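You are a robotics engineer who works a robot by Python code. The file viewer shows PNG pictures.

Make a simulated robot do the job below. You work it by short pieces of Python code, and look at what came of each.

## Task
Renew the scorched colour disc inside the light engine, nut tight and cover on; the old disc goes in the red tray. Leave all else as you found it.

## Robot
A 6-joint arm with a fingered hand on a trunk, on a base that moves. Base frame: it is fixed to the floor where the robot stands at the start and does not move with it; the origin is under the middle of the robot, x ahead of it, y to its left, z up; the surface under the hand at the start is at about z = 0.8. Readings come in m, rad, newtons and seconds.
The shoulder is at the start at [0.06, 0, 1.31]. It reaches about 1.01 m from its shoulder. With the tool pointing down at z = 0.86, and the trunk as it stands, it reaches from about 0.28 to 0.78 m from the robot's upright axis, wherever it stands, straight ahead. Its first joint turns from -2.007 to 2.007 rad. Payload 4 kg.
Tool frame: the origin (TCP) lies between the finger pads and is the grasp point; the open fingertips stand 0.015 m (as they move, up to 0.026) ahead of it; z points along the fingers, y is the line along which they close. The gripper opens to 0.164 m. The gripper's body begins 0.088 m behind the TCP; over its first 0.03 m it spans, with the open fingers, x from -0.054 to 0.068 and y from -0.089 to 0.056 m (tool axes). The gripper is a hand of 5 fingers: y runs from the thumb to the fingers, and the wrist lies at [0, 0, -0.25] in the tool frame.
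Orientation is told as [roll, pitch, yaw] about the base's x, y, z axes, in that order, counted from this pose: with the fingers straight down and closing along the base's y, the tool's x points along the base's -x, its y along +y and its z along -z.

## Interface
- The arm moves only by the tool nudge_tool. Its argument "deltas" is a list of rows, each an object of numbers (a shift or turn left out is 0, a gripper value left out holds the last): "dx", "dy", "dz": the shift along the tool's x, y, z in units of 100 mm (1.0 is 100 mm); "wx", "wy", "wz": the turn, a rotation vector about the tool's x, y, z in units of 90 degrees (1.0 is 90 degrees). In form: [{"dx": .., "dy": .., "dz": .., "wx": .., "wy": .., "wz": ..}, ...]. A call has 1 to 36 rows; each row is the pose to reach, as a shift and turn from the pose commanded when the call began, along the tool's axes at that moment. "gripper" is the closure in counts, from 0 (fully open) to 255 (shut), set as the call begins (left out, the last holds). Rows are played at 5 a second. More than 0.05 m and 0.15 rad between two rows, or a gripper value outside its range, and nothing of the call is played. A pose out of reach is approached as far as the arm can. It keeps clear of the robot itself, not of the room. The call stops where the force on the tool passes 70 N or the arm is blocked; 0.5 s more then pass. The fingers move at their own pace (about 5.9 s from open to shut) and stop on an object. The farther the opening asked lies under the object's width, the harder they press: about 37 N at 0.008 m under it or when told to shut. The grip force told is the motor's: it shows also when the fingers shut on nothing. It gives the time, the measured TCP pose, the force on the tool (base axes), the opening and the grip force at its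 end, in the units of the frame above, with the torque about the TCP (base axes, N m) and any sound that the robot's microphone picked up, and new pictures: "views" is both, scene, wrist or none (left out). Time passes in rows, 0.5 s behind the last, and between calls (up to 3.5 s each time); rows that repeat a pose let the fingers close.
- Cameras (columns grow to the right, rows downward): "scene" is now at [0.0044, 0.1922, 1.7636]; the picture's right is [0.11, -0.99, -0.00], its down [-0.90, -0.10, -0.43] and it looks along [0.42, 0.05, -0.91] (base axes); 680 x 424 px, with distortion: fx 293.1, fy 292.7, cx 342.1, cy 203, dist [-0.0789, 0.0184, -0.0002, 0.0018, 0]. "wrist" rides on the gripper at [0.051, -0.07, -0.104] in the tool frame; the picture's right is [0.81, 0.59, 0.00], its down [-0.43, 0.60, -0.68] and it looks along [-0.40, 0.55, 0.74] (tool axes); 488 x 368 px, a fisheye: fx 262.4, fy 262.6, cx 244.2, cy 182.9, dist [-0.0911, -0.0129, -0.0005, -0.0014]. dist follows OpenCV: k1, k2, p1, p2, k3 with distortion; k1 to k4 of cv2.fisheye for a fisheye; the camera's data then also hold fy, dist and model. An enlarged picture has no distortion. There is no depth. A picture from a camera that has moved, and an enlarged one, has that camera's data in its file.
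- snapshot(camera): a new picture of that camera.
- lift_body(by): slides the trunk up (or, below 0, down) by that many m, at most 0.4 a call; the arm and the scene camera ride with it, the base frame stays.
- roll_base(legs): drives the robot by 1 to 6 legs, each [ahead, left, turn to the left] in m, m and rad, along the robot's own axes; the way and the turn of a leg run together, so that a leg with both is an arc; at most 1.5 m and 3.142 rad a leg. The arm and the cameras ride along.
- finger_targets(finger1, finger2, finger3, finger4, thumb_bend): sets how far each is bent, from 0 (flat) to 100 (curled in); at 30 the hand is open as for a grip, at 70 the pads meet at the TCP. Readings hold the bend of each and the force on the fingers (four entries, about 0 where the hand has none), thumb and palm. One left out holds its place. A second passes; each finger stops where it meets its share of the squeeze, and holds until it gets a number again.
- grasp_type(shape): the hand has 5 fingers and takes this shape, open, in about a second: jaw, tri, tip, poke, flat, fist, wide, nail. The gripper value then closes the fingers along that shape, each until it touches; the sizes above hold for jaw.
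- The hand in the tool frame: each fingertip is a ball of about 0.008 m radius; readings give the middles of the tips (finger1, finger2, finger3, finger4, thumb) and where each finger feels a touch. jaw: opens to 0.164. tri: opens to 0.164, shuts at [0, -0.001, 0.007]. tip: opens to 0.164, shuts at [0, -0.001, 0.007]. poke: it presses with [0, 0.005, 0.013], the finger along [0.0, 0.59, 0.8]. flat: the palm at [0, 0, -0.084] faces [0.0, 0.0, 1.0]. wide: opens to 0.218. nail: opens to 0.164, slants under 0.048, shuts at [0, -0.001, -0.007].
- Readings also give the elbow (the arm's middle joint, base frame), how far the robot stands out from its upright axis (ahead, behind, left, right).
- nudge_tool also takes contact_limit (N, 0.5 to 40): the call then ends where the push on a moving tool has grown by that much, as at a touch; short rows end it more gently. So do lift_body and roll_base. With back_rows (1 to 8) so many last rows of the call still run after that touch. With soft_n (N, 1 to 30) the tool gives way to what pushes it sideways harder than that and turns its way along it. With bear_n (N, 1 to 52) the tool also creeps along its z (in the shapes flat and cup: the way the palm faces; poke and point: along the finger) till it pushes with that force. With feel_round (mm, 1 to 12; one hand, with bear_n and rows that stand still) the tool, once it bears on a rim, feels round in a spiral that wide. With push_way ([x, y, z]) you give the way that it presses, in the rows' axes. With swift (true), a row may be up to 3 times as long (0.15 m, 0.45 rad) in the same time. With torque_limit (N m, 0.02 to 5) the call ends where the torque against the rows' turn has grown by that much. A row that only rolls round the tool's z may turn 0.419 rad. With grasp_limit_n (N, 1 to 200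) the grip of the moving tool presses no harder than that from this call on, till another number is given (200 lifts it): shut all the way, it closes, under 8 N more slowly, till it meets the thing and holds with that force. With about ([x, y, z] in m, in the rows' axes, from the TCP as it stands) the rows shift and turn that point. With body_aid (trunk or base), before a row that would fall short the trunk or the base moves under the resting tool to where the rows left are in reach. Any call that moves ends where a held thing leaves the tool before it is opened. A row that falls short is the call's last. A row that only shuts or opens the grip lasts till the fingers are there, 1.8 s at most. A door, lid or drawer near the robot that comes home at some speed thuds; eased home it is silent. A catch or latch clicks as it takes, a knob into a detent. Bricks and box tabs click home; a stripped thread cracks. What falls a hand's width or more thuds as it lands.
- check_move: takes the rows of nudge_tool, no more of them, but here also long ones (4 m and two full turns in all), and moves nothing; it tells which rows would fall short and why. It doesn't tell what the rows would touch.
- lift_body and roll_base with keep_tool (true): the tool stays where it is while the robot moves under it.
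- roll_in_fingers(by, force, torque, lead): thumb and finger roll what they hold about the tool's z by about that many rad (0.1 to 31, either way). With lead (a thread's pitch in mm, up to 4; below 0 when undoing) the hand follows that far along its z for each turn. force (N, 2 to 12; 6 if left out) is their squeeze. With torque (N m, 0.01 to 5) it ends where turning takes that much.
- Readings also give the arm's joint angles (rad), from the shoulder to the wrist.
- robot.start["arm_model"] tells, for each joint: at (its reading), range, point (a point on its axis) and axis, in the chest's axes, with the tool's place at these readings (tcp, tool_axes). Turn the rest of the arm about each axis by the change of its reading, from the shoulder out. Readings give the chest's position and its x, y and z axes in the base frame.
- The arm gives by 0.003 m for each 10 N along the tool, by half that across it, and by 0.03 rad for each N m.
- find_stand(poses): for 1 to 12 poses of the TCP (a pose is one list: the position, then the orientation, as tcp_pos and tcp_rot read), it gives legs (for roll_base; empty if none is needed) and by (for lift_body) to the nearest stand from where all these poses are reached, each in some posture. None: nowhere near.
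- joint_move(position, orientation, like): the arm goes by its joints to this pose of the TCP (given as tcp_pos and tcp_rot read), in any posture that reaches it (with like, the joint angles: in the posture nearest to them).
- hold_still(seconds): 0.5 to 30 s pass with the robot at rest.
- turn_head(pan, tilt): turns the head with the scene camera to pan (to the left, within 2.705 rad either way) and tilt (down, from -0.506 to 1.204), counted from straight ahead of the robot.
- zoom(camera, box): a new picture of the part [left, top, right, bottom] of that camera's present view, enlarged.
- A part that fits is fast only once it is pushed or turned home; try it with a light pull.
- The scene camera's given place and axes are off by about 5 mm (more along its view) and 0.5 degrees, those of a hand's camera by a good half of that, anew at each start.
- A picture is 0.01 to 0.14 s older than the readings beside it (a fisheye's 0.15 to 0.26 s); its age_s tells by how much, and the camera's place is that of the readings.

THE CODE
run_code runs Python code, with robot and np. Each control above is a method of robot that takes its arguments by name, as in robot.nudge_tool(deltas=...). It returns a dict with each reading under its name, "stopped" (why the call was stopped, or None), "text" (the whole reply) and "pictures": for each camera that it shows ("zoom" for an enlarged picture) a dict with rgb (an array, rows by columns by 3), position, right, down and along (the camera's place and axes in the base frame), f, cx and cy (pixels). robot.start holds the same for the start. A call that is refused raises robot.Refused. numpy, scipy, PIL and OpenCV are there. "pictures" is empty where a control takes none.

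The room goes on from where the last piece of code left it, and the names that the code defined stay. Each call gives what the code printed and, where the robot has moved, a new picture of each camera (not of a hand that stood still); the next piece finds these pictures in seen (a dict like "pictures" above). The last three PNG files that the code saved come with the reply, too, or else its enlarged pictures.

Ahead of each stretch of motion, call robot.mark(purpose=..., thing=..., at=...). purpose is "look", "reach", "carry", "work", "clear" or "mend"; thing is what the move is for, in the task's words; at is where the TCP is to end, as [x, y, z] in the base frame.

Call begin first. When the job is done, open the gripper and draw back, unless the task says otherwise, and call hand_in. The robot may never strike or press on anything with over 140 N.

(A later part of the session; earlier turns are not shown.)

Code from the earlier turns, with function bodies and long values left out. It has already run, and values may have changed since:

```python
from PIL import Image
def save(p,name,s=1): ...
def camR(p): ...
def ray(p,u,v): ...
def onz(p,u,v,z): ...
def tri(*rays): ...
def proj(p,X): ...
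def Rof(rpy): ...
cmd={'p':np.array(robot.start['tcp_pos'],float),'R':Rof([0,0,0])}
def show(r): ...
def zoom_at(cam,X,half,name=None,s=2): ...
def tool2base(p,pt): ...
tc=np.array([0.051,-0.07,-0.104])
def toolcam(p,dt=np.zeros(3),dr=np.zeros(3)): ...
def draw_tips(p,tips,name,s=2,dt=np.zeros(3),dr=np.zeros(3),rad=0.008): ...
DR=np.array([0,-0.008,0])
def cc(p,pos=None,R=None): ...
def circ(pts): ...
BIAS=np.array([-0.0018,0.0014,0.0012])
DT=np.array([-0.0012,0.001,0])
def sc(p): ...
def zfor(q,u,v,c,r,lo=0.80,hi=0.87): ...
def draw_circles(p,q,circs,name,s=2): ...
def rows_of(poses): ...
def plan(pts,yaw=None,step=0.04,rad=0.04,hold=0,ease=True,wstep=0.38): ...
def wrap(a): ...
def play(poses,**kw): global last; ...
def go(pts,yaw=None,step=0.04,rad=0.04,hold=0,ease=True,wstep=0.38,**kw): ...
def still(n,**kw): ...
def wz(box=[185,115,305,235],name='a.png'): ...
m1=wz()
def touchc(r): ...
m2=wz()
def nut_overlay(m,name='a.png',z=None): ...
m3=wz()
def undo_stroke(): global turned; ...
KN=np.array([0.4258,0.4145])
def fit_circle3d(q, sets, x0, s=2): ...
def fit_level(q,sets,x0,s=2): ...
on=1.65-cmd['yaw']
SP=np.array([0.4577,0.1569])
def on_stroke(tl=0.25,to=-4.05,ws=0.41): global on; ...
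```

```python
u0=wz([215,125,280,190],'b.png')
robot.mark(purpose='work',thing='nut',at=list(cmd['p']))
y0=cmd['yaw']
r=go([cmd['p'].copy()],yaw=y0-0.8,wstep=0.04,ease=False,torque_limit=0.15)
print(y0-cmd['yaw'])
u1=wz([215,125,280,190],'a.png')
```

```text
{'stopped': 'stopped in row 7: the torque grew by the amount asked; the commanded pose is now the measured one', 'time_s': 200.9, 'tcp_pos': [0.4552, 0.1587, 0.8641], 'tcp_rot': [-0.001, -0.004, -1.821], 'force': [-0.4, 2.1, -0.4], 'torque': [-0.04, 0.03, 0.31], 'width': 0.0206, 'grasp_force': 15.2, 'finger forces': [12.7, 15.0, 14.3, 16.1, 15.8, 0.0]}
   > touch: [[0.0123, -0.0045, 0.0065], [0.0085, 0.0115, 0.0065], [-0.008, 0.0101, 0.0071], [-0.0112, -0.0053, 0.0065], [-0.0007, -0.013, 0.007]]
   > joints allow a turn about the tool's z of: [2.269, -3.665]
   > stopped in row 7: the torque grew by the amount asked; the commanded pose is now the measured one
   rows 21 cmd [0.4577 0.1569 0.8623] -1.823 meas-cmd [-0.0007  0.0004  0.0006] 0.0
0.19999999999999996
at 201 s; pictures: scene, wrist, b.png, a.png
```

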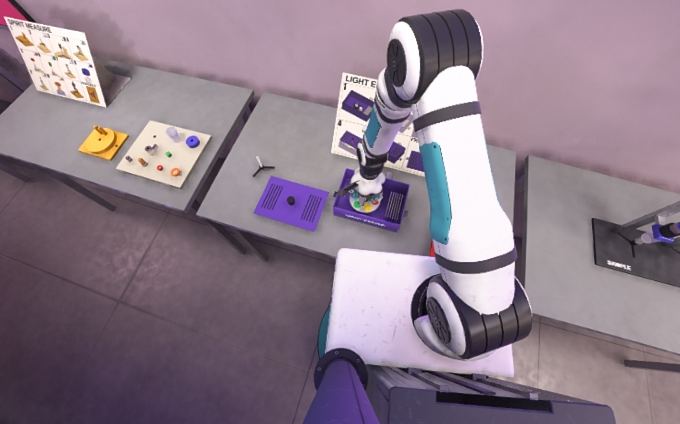

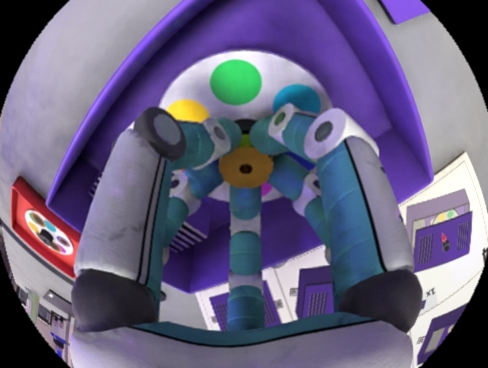

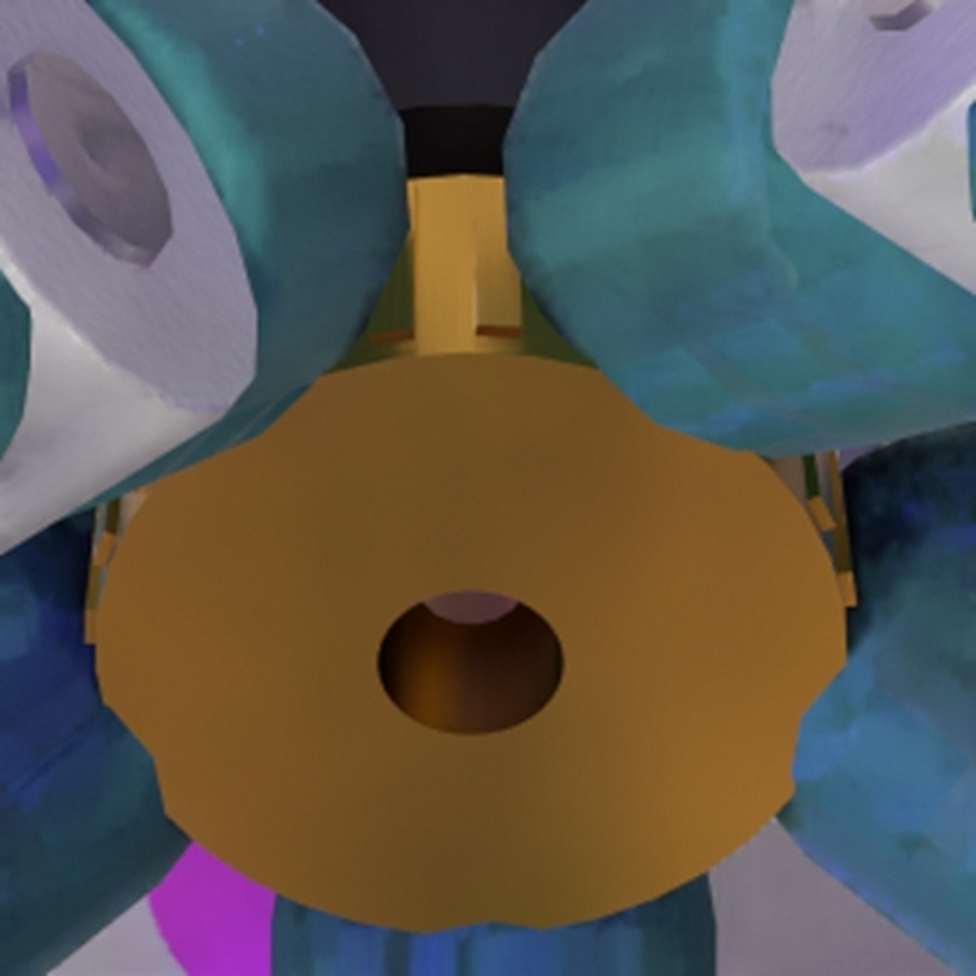

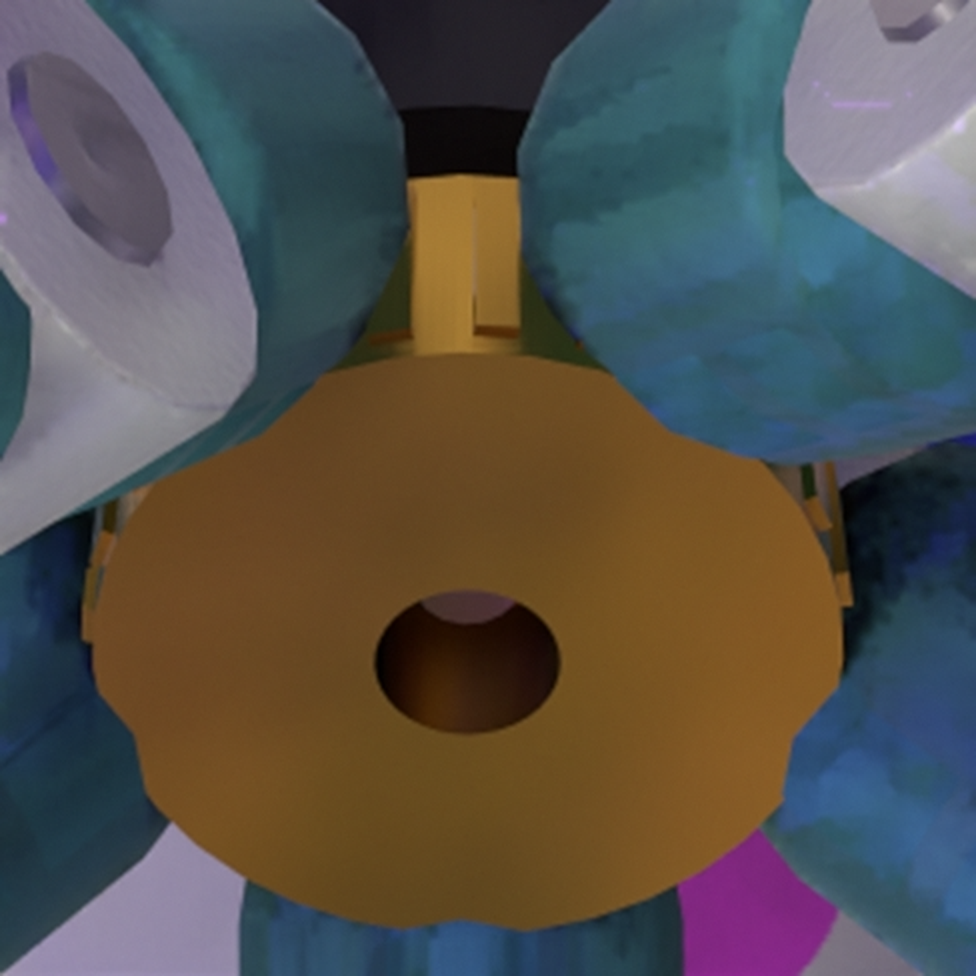

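```python
from scipy.ndimage import map_coordinates, gaussian_filter1d
def edge(p,u,v,du,dv,half=4,wid=2):
    im=p['rgb'].astype(float); t=np.arange(-half,half+.01,0.1); acc=0
    for k in np.arange(-wid,wid+.1,1):
        acc=acc+np.array([map_coordinates(im[...,c],[v+t*dv+k*du,u+t*du+k*dv],order=3) for c in range(3)])
    g=np.linalg.norm(gaussian_filter1d(acc,7,axis=1,order=1),axis=0); i=np.argmax(g[8:-8])+8
    w=np.clip(g-0.5*g[i],0,None); w[np.abs(t-t[i])>2]=0
    tt=(w*t).sum()/w.sum(); return u+tt*du,v+tt*dv
def depth(p,uc,v1,v2,v3,ul,ur,s=2):
    q=toolcam(p,DT,DR)
    def tn(uv):
        o,d=ray(q,*uv); return d[:2]/d[2]
    a,b,c=[tn(edge(p,uc/s,v/s,0,1,half=3.5)) for v in (v1,v2,v3)]
    vm=(v1+v3)/2/s; l,r_=tn(edge(p,ul/s,vm,1,0)),tn(edge(p,ur/s,vm,1,0))
    m=(a+c)/2; h1=0.00684/np.linalg.norm(l-r_); h2=0.00684/np.linalg.norm(a-c); h3=np.linalg.norm(q['position'][:2])/np.linalg.norm(m)
    return [round(x,4) for x in (h1,h2,h3)],[round(1000*((h*np.linalg.norm(m)+0.002)/np.linalg.norm(b)-h),3) for h in (h1,h3)]
u2=wz(name='a.png')
print('m1 orig',depth(m1,474.5,401,417,479,424,525))
print('m2 orig',depth(m2,502,400,419,480,450,554))
print('m3 -5.6',depth(m3,501,398,408,478,450,553))
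print('u0',depth(u0,471,591,624,735,378,564))
print('u1',depth(u1,468,591,625,734,375,560))
print('u2',depth(u2,497,411,429,490,446,549))
```

```text
m1 orig ([np.float64(0.1071), np.float64(0.1057), np.float64(0.1039)], [np.float64(4.969), np.float64(4.895)])
m2 orig ([np.float64(0.1048), np.float64(0.1041), np.float64(0.1037)], [np.float64(4.996), np.float64(4.967)])
m3 -5.6 ([np.float64(0.1041), np.float64(0.1037), np.float64(0.104)], [np.float64(5.884), np.float64(5.879)])
u0 ([np.float64(0.1032), np.float64(0.1028), np.float64(0.1028)], [np.float64(4.843), np.float64(4.833)])
u1 ([np.float64(0.1035), np.float64(0.1029), np.float64(0.1028)], [np.float64(4.81), np.float64(4.795)])
u2 ([np.float64(0.1045), np.float64(0.1031), np.float64(0.1028)], [np.float64(4.824), np.float64(4.786)])
at 201 s; pictures: a.png
```

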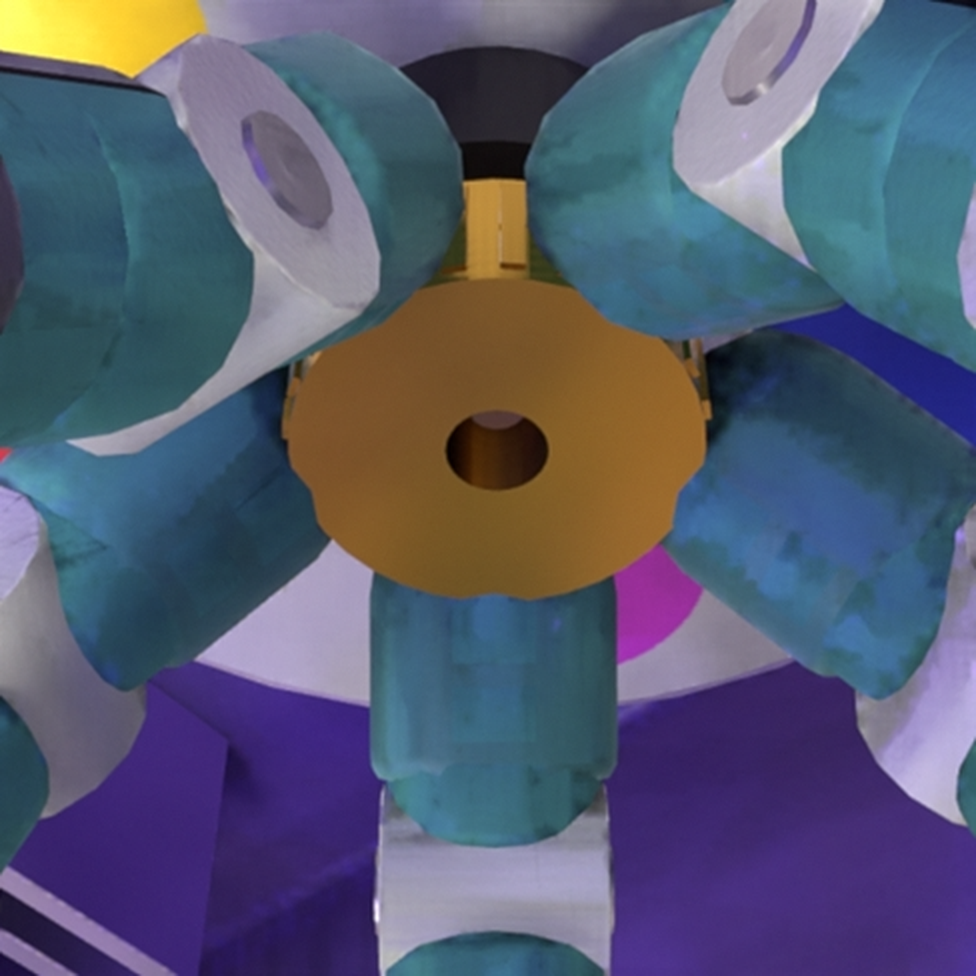

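```python
robot.mark(purpose='work',thing='nut',at=list(cmd['p']))
y0=cmd['yaw']
r=go([cmd['p'].copy()],yaw=y0-0.45,wstep=0.03,ease=False,torque_limit=0.15)
print(y0-cmd['yaw'])
u3=wz([215,125,280,190],'a.png')
```

```text
{'stopped': None, 'time_s': 204.6, 'tcp_pos': [0.4535, 0.1584, 0.8623], 'tcp_rot': [0.002, -0.001, -2.271], 'force': [-8.0, 3.7, 0.3], 'torque': [0.07, -0.04, 0.2], 'width': 0.0202, 'grasp_force': 15.1, 'finger forces': [19.4, 18.1, 14.9, 15.0, 10.7, 0.1]}
   > touch: [[0.0145, -0.0035, 0.0056], [0.011, 0.013, 0.0068], [-0.0123, 0.0035, 0.0045], [-0.0103, -0.002, 0.0057], [0.0015, -0.0101, 0.0055]]
   > joints allow a turn about the tool's z of: [1.92, -4.014]
   rows 16 cmd [0.4577 0.1569 0.8623] -2.273 meas-cmd [-0.0024  0.0001 -0.0012] 0.0
0.4500000000000002
at 205 s; pictures: scene, wrist, a.png
```

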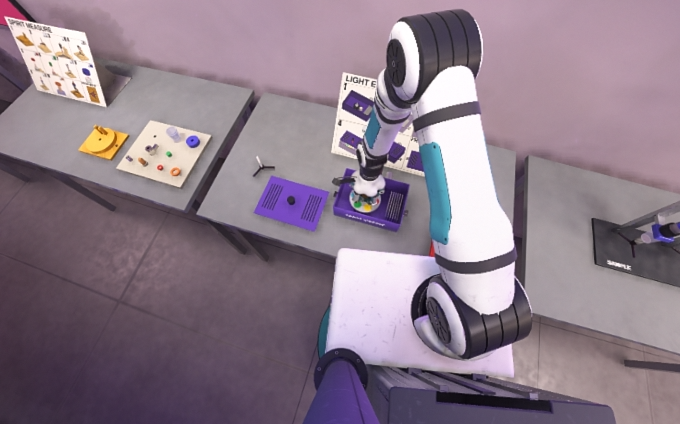

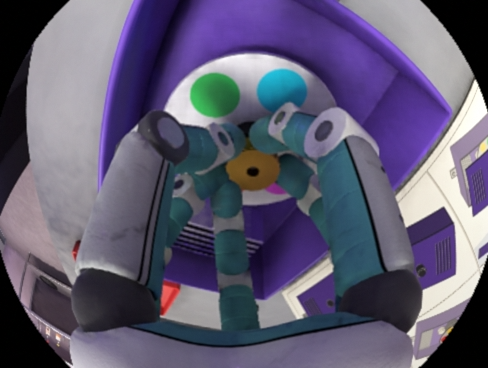

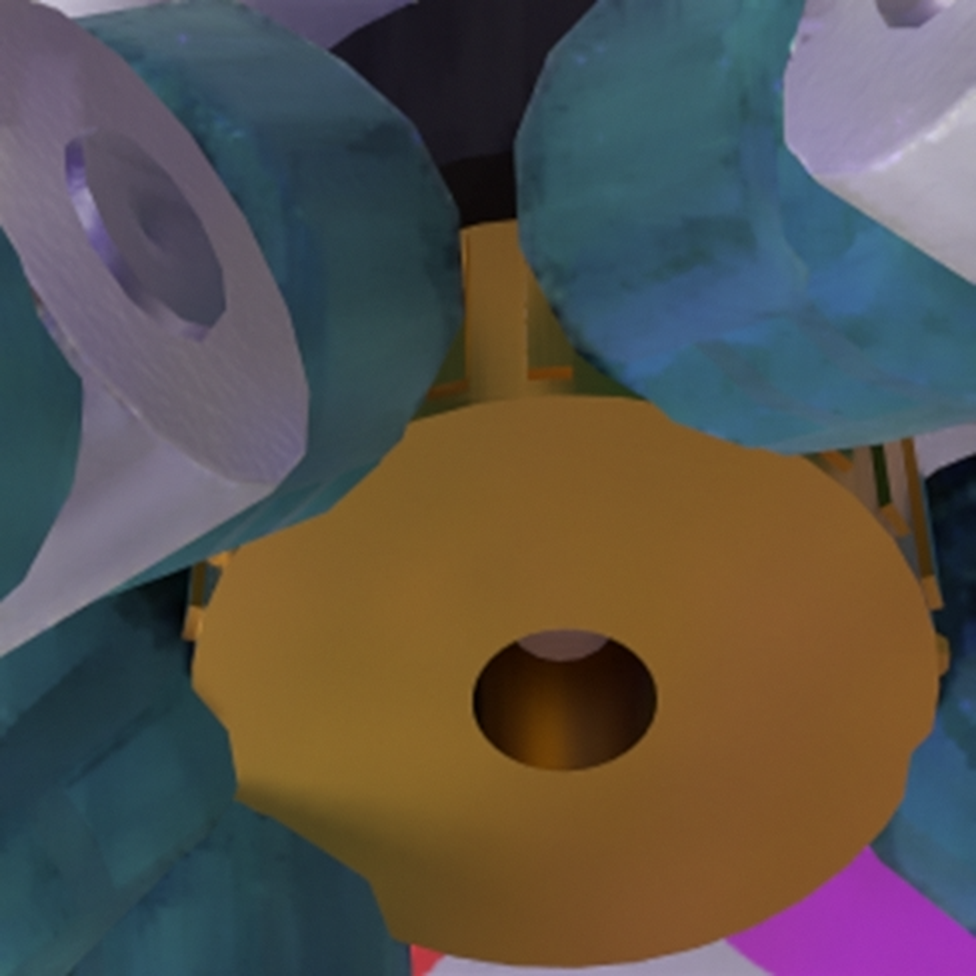

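```python
print('u3',depth(u3,564,630,661,771,473,657))
robot.mark(purpose='clear',thing='nut',at=list(cmd['p']))
r=still(1,gripper=184)
u4=wz([215,125,280,190],'a.png')
u5=wz([150,25,340,215],'b.png')
```

```text
u3 ([np.float64(0.1034), np.float64(0.1031), np.float64(0.1006)], [np.float64(4.795), np.float64(4.73)])
{'stopped': None, 'time_s': 207.3, 'tcp_pos': [0.4519, 0.1584, 0.8638], 'tcp_rot': [0.004, -0.001, -2.266], 'force': [0.0, -0.9, 0.5], 'torque': [-0.01, 0.01, 0.02], 'width': 0.0473, 'grasp_force': 0.1, 'finger forces': [0.1, 0.0, 0.1, 0.0, 0.1, 0.0]}
   > mean force: [-0.52, 0.39, 0.51]
   > joints allow a turn about the tool's z of: [1.92, -4.014]
   rows 1 cmd [0.4577 0.1569 0.8623] -2.273 meas-cmd [-0.004   0.0001  0.0003] 0.005
at 207 s; pictures: scene, wrist, a.png, b.png
```

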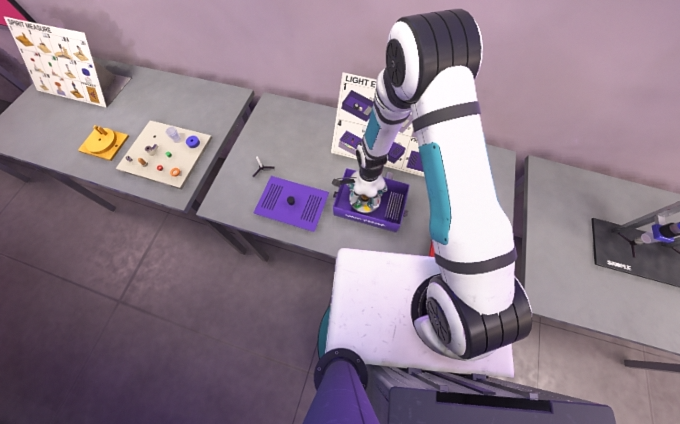

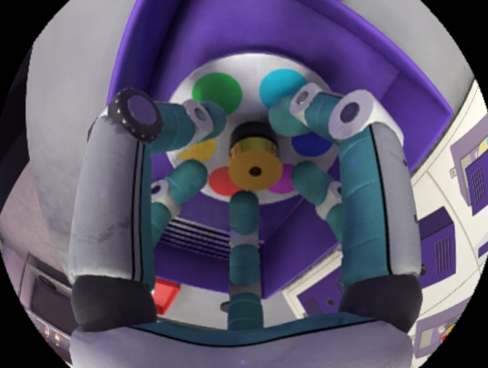

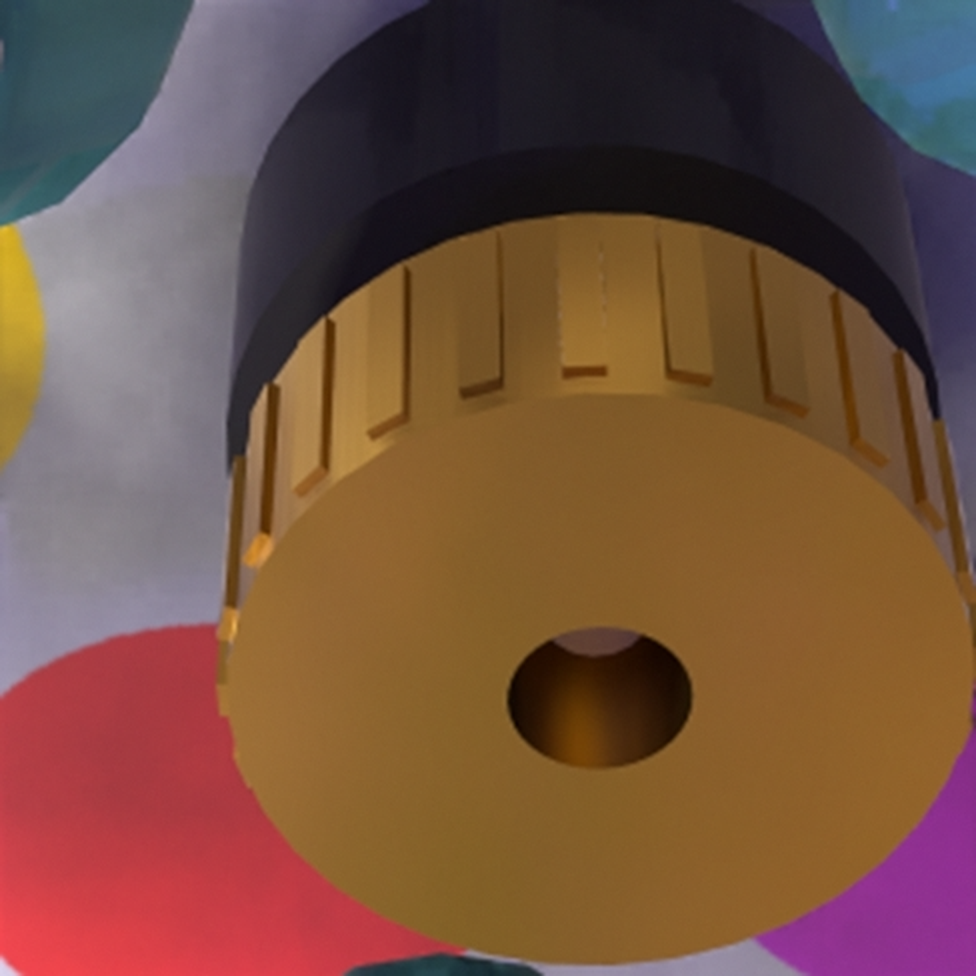

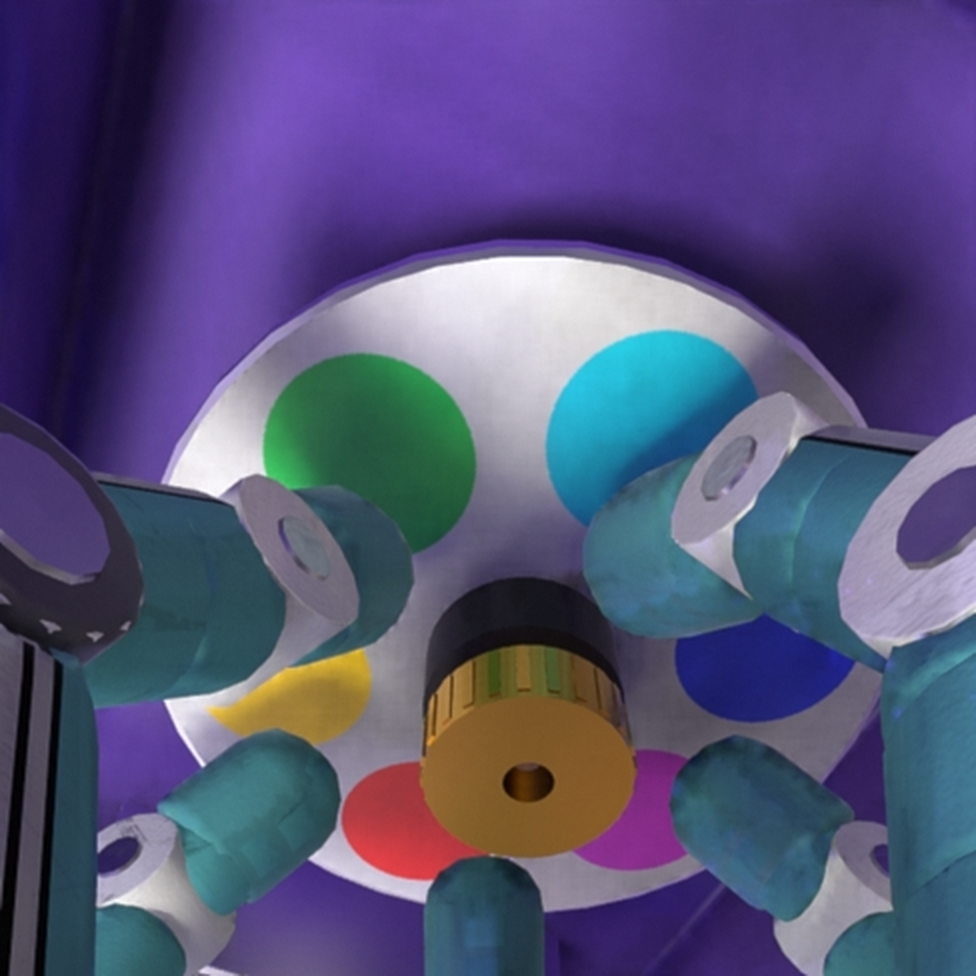

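```python
print('u4',depth(u4,599,627,656,769,508,692))
print(last['text'])
e2=zoom_at('scene',[0.46,0.16,0.86],30,'c.png',1.5)
for k in (m2,u1,u3,u4): print(k['position']-(k['cmd_p']+k['cmd_R']@tc))
print(fit_level(cc(u5),[([(420,775),(637,775),(528,695),(528,858)],0.0139,0)],[*SP,0.863]))
```

```text
u4 ([np.float64(0.1033), np.float64(0.1026), np.float64(0.1006)], [np.float64(4.977), np.float64(4.91)])
time_s: 207.3
tcp_pos: [0.4519, 0.1584, 0.8638]
tcp_rot: [0.004, -0.001, -2.266]
force: [0.0, -0.9, 0.5]
mean force: [-0.52, 0.39, 0.51]
torque: [-0.01, 0.01, 0.02]
width: 0.0473
grasp_force: 0.1
shape: jaw
bend: [59.0, 58.0, 59.0, 59.0, 59.0]
finger forces: [0.1, 0.0, 0.1, 0.0, 0.1, 0.0]
fingertips: [[0.0293, -0.0084, 0.006], [0.0192, 0.0261, 0.006], [-0.0186, 0.0258, 0.0064], [-0.0289, -0.0109, 0.0065], [0.0, -0.0307, 0.0057]]
joint angles: [-0.386, 0.888, 0.0, 2.044, -0.014, 0.208, 1.093]
elbow: [0.3374, 0.1131, 1.5004]
joints allow a turn about the tool's z of: [1.92, -4.014]
trunk travel left (down, up): [-0.838, 0.152]
robot x, y, heading: [0.0008, 0.0016, 0.001]
stands out: [0.525, 0.308, 0.308, 0.308]
chest position: [0.0014, 0.0016, 1.3087]
chest axes: [[1.0, 0.0, -0.0015], [0.0, 1.0, -0.0016], [0.0015, 0.0016, 1.0]]
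head pan, tilt: [0.106, 1.131]
[-0.0005  0.0004  0.0014]
[-0.0004 -0.0001  0.001 ]
[-0.0044  0.002   0.0018]
[-0.0071  0.0023  0.0014]
(array([0.4624, 0.1568, 0.8639]), array([ 0.14,  0.14, -0.15, -0.13]))
at 207 s; pictures: c.png
```

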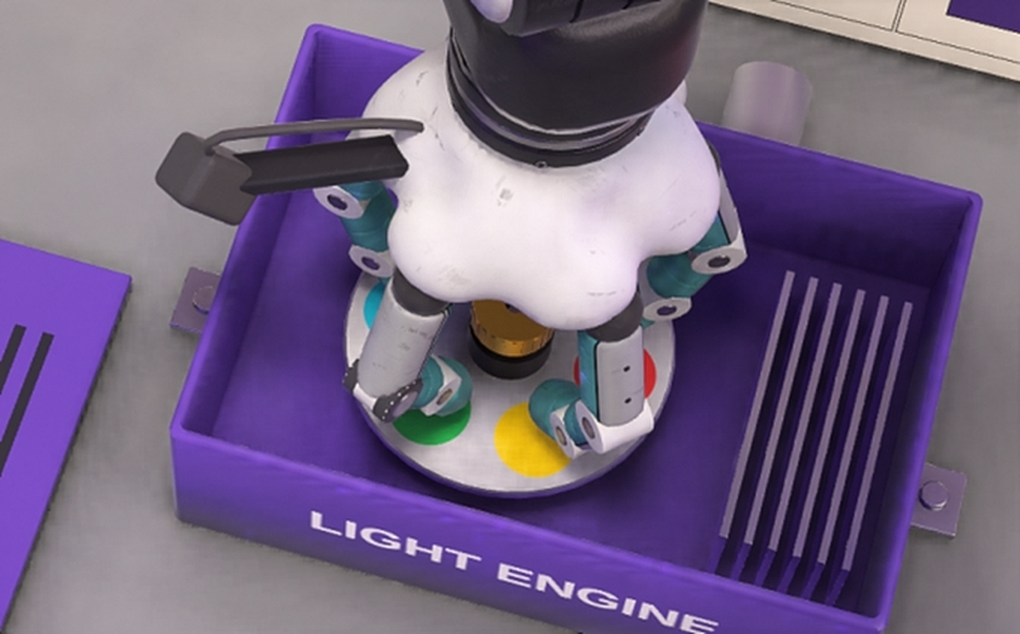

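```python
for i in range(3):
    u=wz([215,125,280,190],None); print(depth(u,599,627,656,769,508,692))
def crop(p,u,v,h=70,s=2):
    im=Image.fromarray(p['rgb']).crop((int(u/2-h),int(v/2-h),int(u/2+h),int(v/2+h))); return im.resize((480,480),Image.BICUBIC)
im=Image.new('RGB',(960,960))
for k,(p,u,v,h) in enumerate([(m2,502,440,39),(u1,468,662,70),(u3,564,700,70),(u4,599,698,70)]): im.paste(crop(p,u,v,h),(480*(k%2),480*(k//2)))
im.save('a.png')
```

```text
([np.float64(0.1033), np.float64(0.1027), np.float64(0.1006)], [np.float64(4.976), np.float64(4.909)])
([np.float64(0.1033), np.float64(0.1027), np.float64(0.1006)], [np.float64(4.977), np.float64(4.909)])
([np.float64(0.1033), np.float64(0.1026), np.float64(0.1006)], [np.float64(4.981), np.float64(4.914)])
at 207 s; pictures: a.png
```

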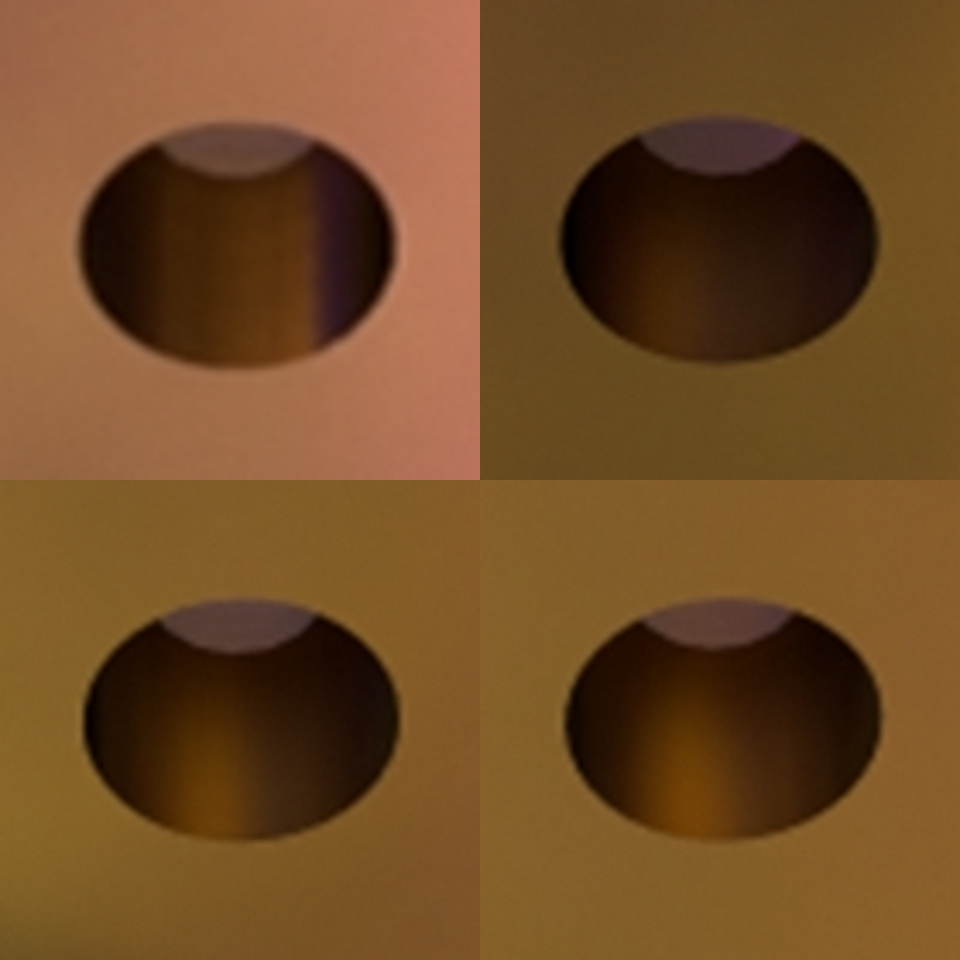

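```python
cmd['p']=np.array([0.4533,0.157,0.8622])
p=np.array([*SP,0.8625])
robot.mark(purpose='work',thing='nut',at=list(p))
r=play([(p,cmd['yaw'])]*7,gripper=236,grasp_limit_n=22)
touchc(r)
v0=wz([215,125,280,190],'b.png')
y0=cmd['yaw']
r=go([cmd['p'].copy()],yaw=y0-1.0,wstep=0.03,ease=False,torque_limit=0.25)
print(y0-cmd['yaw'])
v1=wz([215,125,280,190],'a.png')
```

```text
{'stopped': None, 'time_s': 208.8, 'tcp_pos': [0.4587, 0.1599, 0.8622], 'tcp_rot': [-0.005, -0.003, -2.282], 'force': [-2.2, 3.5, 0.0], 'torque': [-0.02, 0.09, -0.02], 'width': 0.0302, 'grasp_force': 22.1, 'finger forces': [14.2, 13.3, 14.1, 19.8, 19.0, 0.0]}
   > mean force: [-2.49, 2.2, 0.31]
   > touch: [[0.0108, -0.004, 0.0038], [0.0058, 0.0084, 0.0034], [-0.0073, 0.0097, 0.0046], [-0.0146, -0.0041, 0.0059], [-0.0007, -0.015, 0.0054]]
   > joints allow a turn about the tool's z of: [1.92, -4.014]
   rows 7 cmd [0.4577 0.1569 0.8625] -2.273 meas-cmd [ 0.0028  0.0016 -0.0015] -0.011
touch circle [-0.0019 -0.0021  0.0129] tips [-0.0023 -0.0022  0.018 ] base [0.4547 0.1567 0.8625]
{'stopped': 'stopped in row 6: the torque grew by the amount asked; the commanded pose is now the measured one', 'time_s': 211.2, 'tcp_pos': [0.4587, 0.1582, 0.8627], 'tcp_rot': [0.0, -0.004, -2.422], 'force': [-1.5, 2.0, 0.7], 'torque': [0.03, -0.02, 0.29], 'width': 0.0307, 'grasp_force': 21.7, 'finger forces': [16.0, 15.1, 15.1, 21.5, 21.1, 0.0]}
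   > touch: [[0.0104, -0.0036, 0.0037], [0.0065, 0.0086, 0.0037], [-0.0063, 0.0106, 0.0047], [-0.0138, -0.004, 0.0051], [-0.001, -0.0145, 0.0039]]
   > joints allow a turn about the tool's z of: [1.745, -4.189]
   > stopped in row 6: the torque grew by the amount asked; the commanded pose is now the measured one
   rows 34 cmd [0.4577 0.1569 0.8625] -2.424 meas-cmd [ 0.0028 -0.0001 -0.001 ] 0.0
0.1509999999999998
at 211 s; pictures: scene, wrist, b.png, a.png
```

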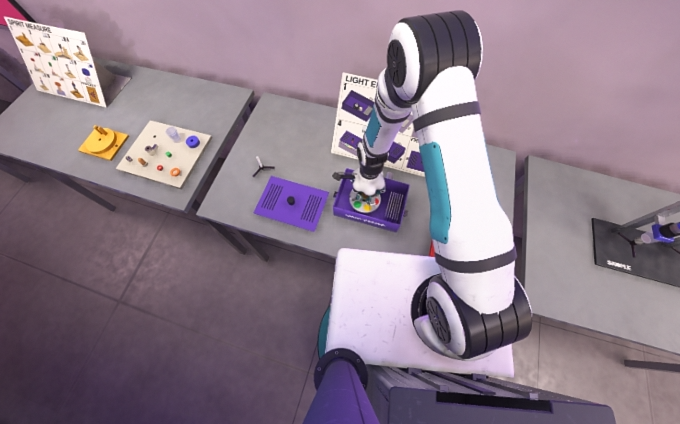

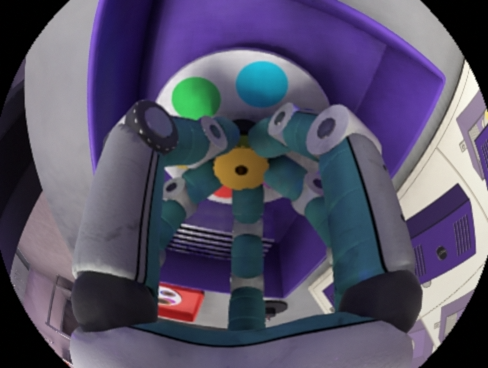

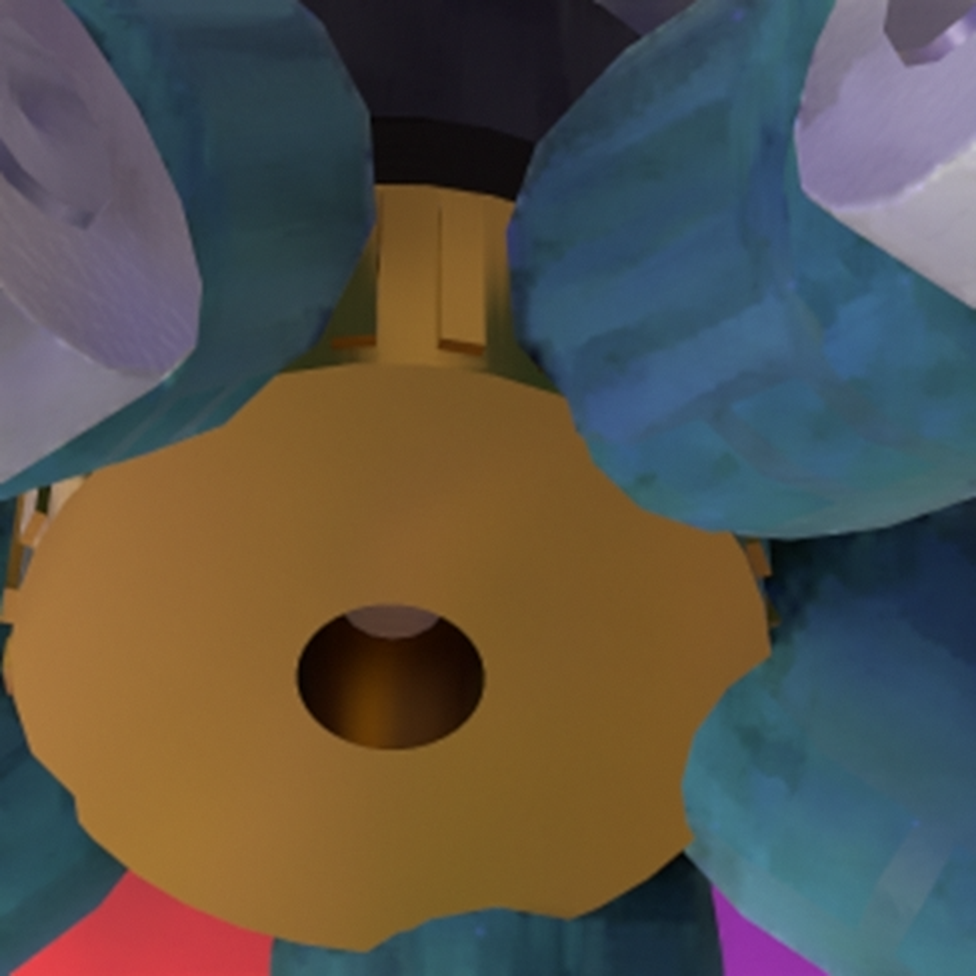

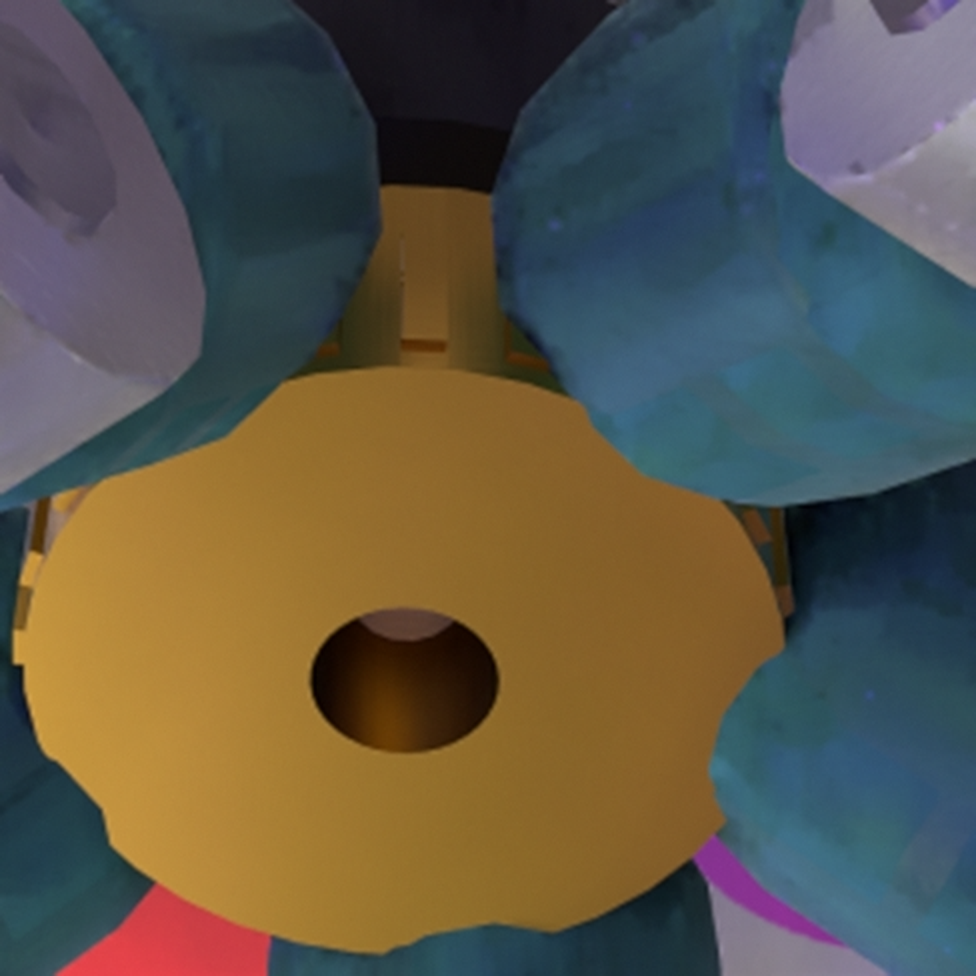

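```python
cmd['p']=np.array([0.4603,0.157,0.8615])
robot.mark(purpose='clear',thing='nut',at=list(cmd['p']))
r=still(1,gripper=182)
v2=wz([215,125,280,190],'b.png')
p=cmd['p'].copy()
robot.mark(purpose='reach',thing='cover',at=[*KN,0.842])
r=go([[*p[:2],0.93],[*KN,0.93],[*KN,0.842]],yaw=0.0,step=0.035,rad=0.035,wstep=0.149)
c1=wz([165,75,325,235],None)
draw_circles(c1,cc(c1),[([*KN,0.8355],0.012),([*KN,0.8335],0.014),([*KN,0.811],0.013)],'a.png')
c2=wz([60,0,400,290],'c.png')
```

```text
{'stopped': None, 'time_s': 212.6, 'tcp_pos': [0.459, 0.1579, 0.8631], 'tcp_rot': [0.002, -0.003, -2.43], 'force': [0.3, 0.0, -0.2], 'torque': [-0.01, 0.02, 0.01], 'width': 0.0463, 'grasp_force': 0.1, 'finger forces': [0.0, 0.0, 0.0, 0.0, 0.1, 0.1]}
   > mean force: [-0.58, 0.61, -0.11]
   > joints allow a turn about the tool's z of: [1.745, -4.189]
   rows 1 cmd [0.4603 0.157  0.8615] -2.424 meas-cmd [ 0.0005 -0.0005  0.0004] -0.008
{'stopped': None, 'time_s': 217.0, 'tcp_pos': [0.4266, 0.4141, 0.8416], 'tcp_rot': [-0.001, -0.002, -0.004], 'force': [-0.1, 0.3, 0.4], 'torque': [0.03, -0.01, -0.02], 'width': 0.0468, 'grasp_force': 0.1, 'finger forces': [0.0, 0.0, 0.1, 0.0, 0.0, 0.0]}
   > joints allow a turn about the tool's z of: [3.665, -2.269]
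   rows 20 cmd [0.4258 0.4145 0.842 ] 0.0 meas-cmd [ 0.0026 -0.0018 -0.0016] -0.006
at 217 s; pictures: scene, wrist, b.png, a.png, c.png
```

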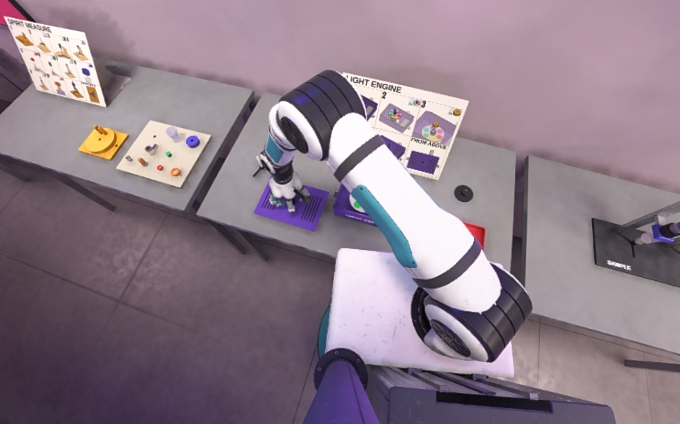

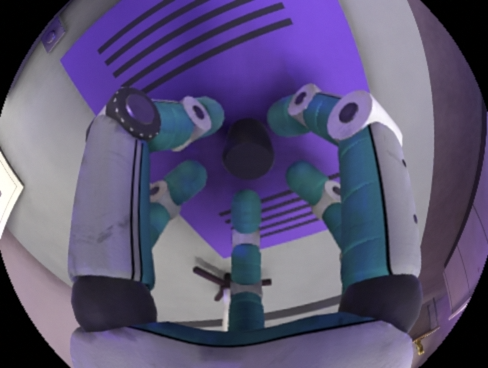

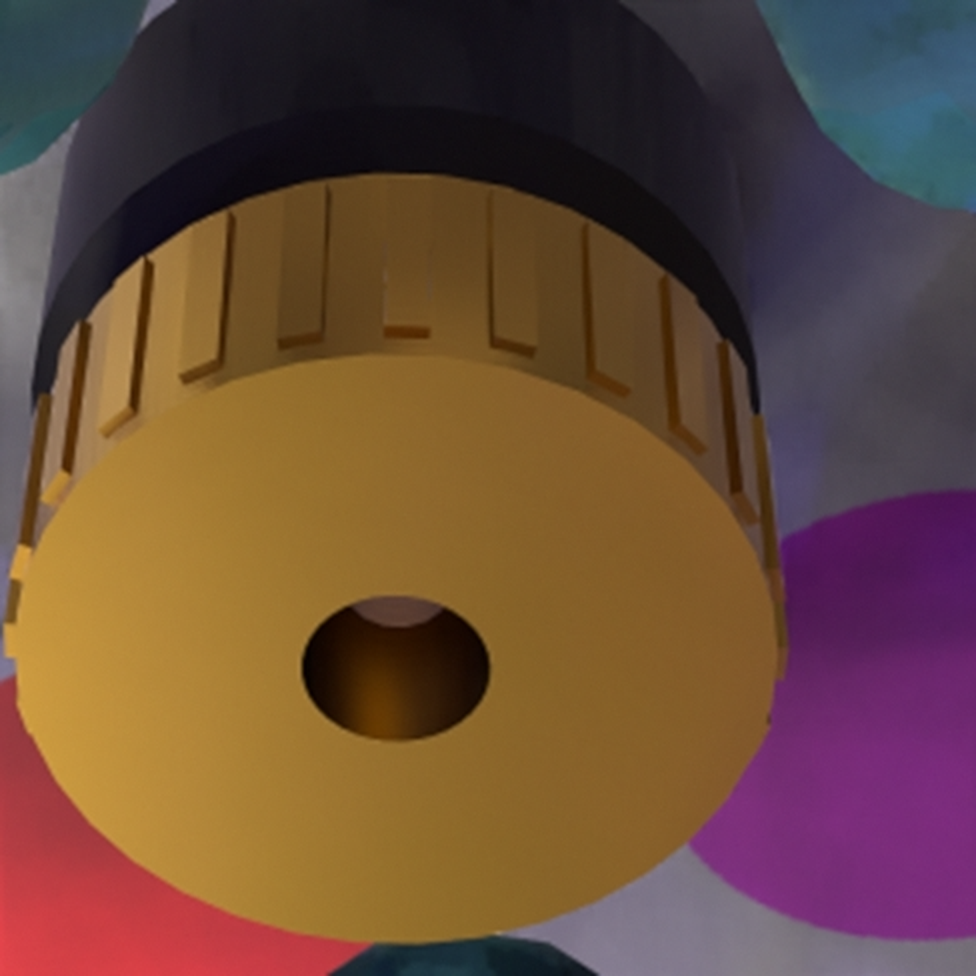

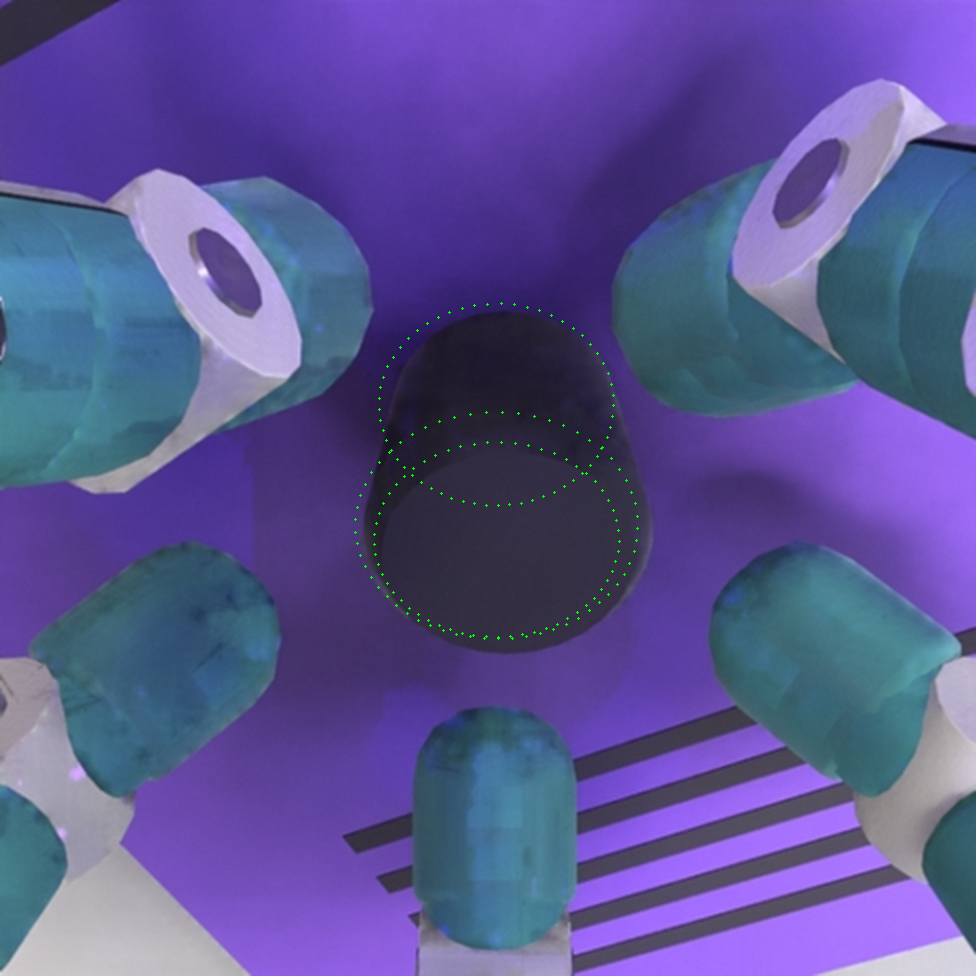

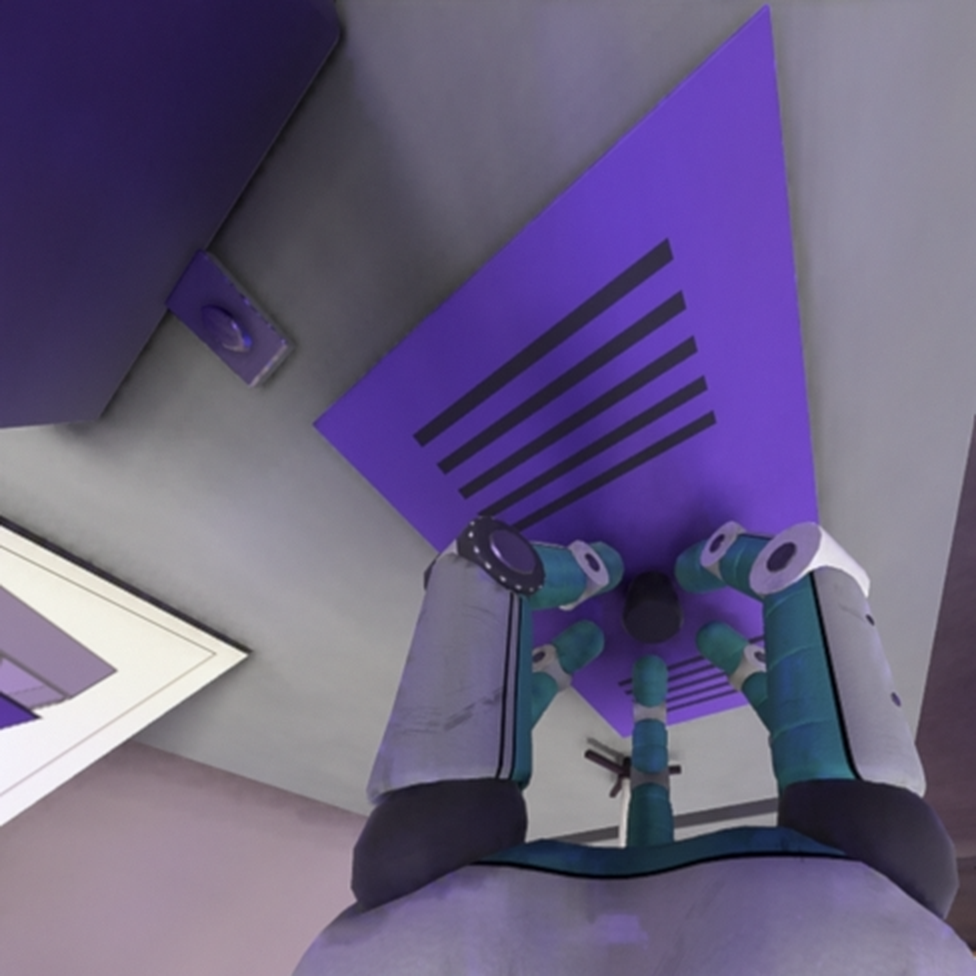

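```python
cmd['p']=cmd['p']+np.array([0.0012,-0.0008,-0.0015])
robot.mark(purpose='reach',thing='cover',at=[*KN,0.8305])
r=go([[*KN,0.8305]],step=0.005,gripper=198)
r=still(6,gripper=234,grasp_limit_n=20)
c=touchc(r)
c3=wz([60,0,400,290],'b.png')
HOME=np.array([0.4542,0.1355])
Q=HOME-(cmd['R']@np.array([c[0],c[1],0]))[:2]
if r['grasp_force']>10 and min(r['finger forces'][:5])>5:
    robot.mark(purpose='carry',thing='cover',at=[*Q,0.91])
    r=go([[*KN,0.945],[*Q,0.945],[*Q,0.91]],step=0.03,rad=0.025)
    touchc(r)
    c4=wz([60,0,400,290],'a.png')
    c5=zoom_at('scene',[0.455,0.135,0.87],36,'c.png',1.5)
```

```text
{'stopped': None, 'time_s': 218.0, 'tcp_pos': [0.4254, 0.4162, 0.8308], 'tcp_rot': [-0.005, -0.001, -0.007], 'force': [-0.2, 0.2, -0.3], 'torque': [-0.01, 0.01, -0.02], 'width': 0.0359, 'grasp_force': 0.0, 'finger forces': [0.0, 0.0, 0.1, 0.0, 0.0, 0.1]}
   > joints allow a turn about the tool's z of: [3.665, -2.269]
   rows 4 cmd [0.4258 0.4145 0.8305] 0.0 meas-cmd [ 0.0014  0.0003 -0.0009] -0.009
{'stopped': None, 'time_s': 220.6, 'tcp_pos': [0.4254, 0.416, 0.8312], 'tcp_rot': [-0.005, -0.001, -0.007], 'force': [0.6, 0.4, -0.6], 'torque': [0.01, -0.01, 0.0], 'width': 0.0211, 'grasp_force': 20.1, 'finger forces': [17.5, 18.2, 17.2, 16.7, 18.7, 0.1]}
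   > mean force: [-0.11, -0.13, 0.03]
   > touch: [[0.0129, -0.0034, 0.0063], [0.0075, 0.0108, 0.0063], [-0.007, 0.0118, 0.0055], [-0.0122, -0.0025, 0.0062], [0.0005, -0.0132, 0.0057]]
   > joints allow a turn about the tool's z of: [3.665, -2.269]
   rows 6 cmd [0.4258 0.4145 0.8305] 0.0 meas-cmd [ 0.0014  0.0001 -0.0005] -0.009
touch circle [0.0002 0.0002 0.0132] tips [0.0017 0.0006 0.0177] base [0.4249 0.4149 0.8305]
{'stopped': None, 'time_s': 225.1, 'tcp_pos': [0.4522, 0.1388, 0.9127], 'tcp_rot': [-0.002, 0.002, -0.006], 'force': [-0.4, -0.9, -2.8], 'torque': [0.02, 0.03, -0.01], 'width': 0.0212, 'grasp_force': 19.9, 'finger forces': [18.2, 19.2, 17.5, 17.3, 19.5, 0.0]}
   > touch: [[0.0127, -0.0038, 0.006], [0.0074, 0.0106, 0.0058], [-0.0071, 0.0106, 0.0063], [-0.0117, -0.003, 0.006], [-0.0003, -0.0128, 0.0059]]
   > joints allow a turn about the tool's z of: [4.189, -1.745]
   rows 17 cmd [0.4551 0.1351 0.91  ] 0.0 meas-cmd [-0.0011  0.0023  0.0015] -0.008
touch circle [0.0005 0.     0.0128] tips [0.0015 0.0009 0.0179] base [0.4542 0.1355 0.91  ]
at 225 s; pictures: scene, wrist, b.png, a.png, c.png
```

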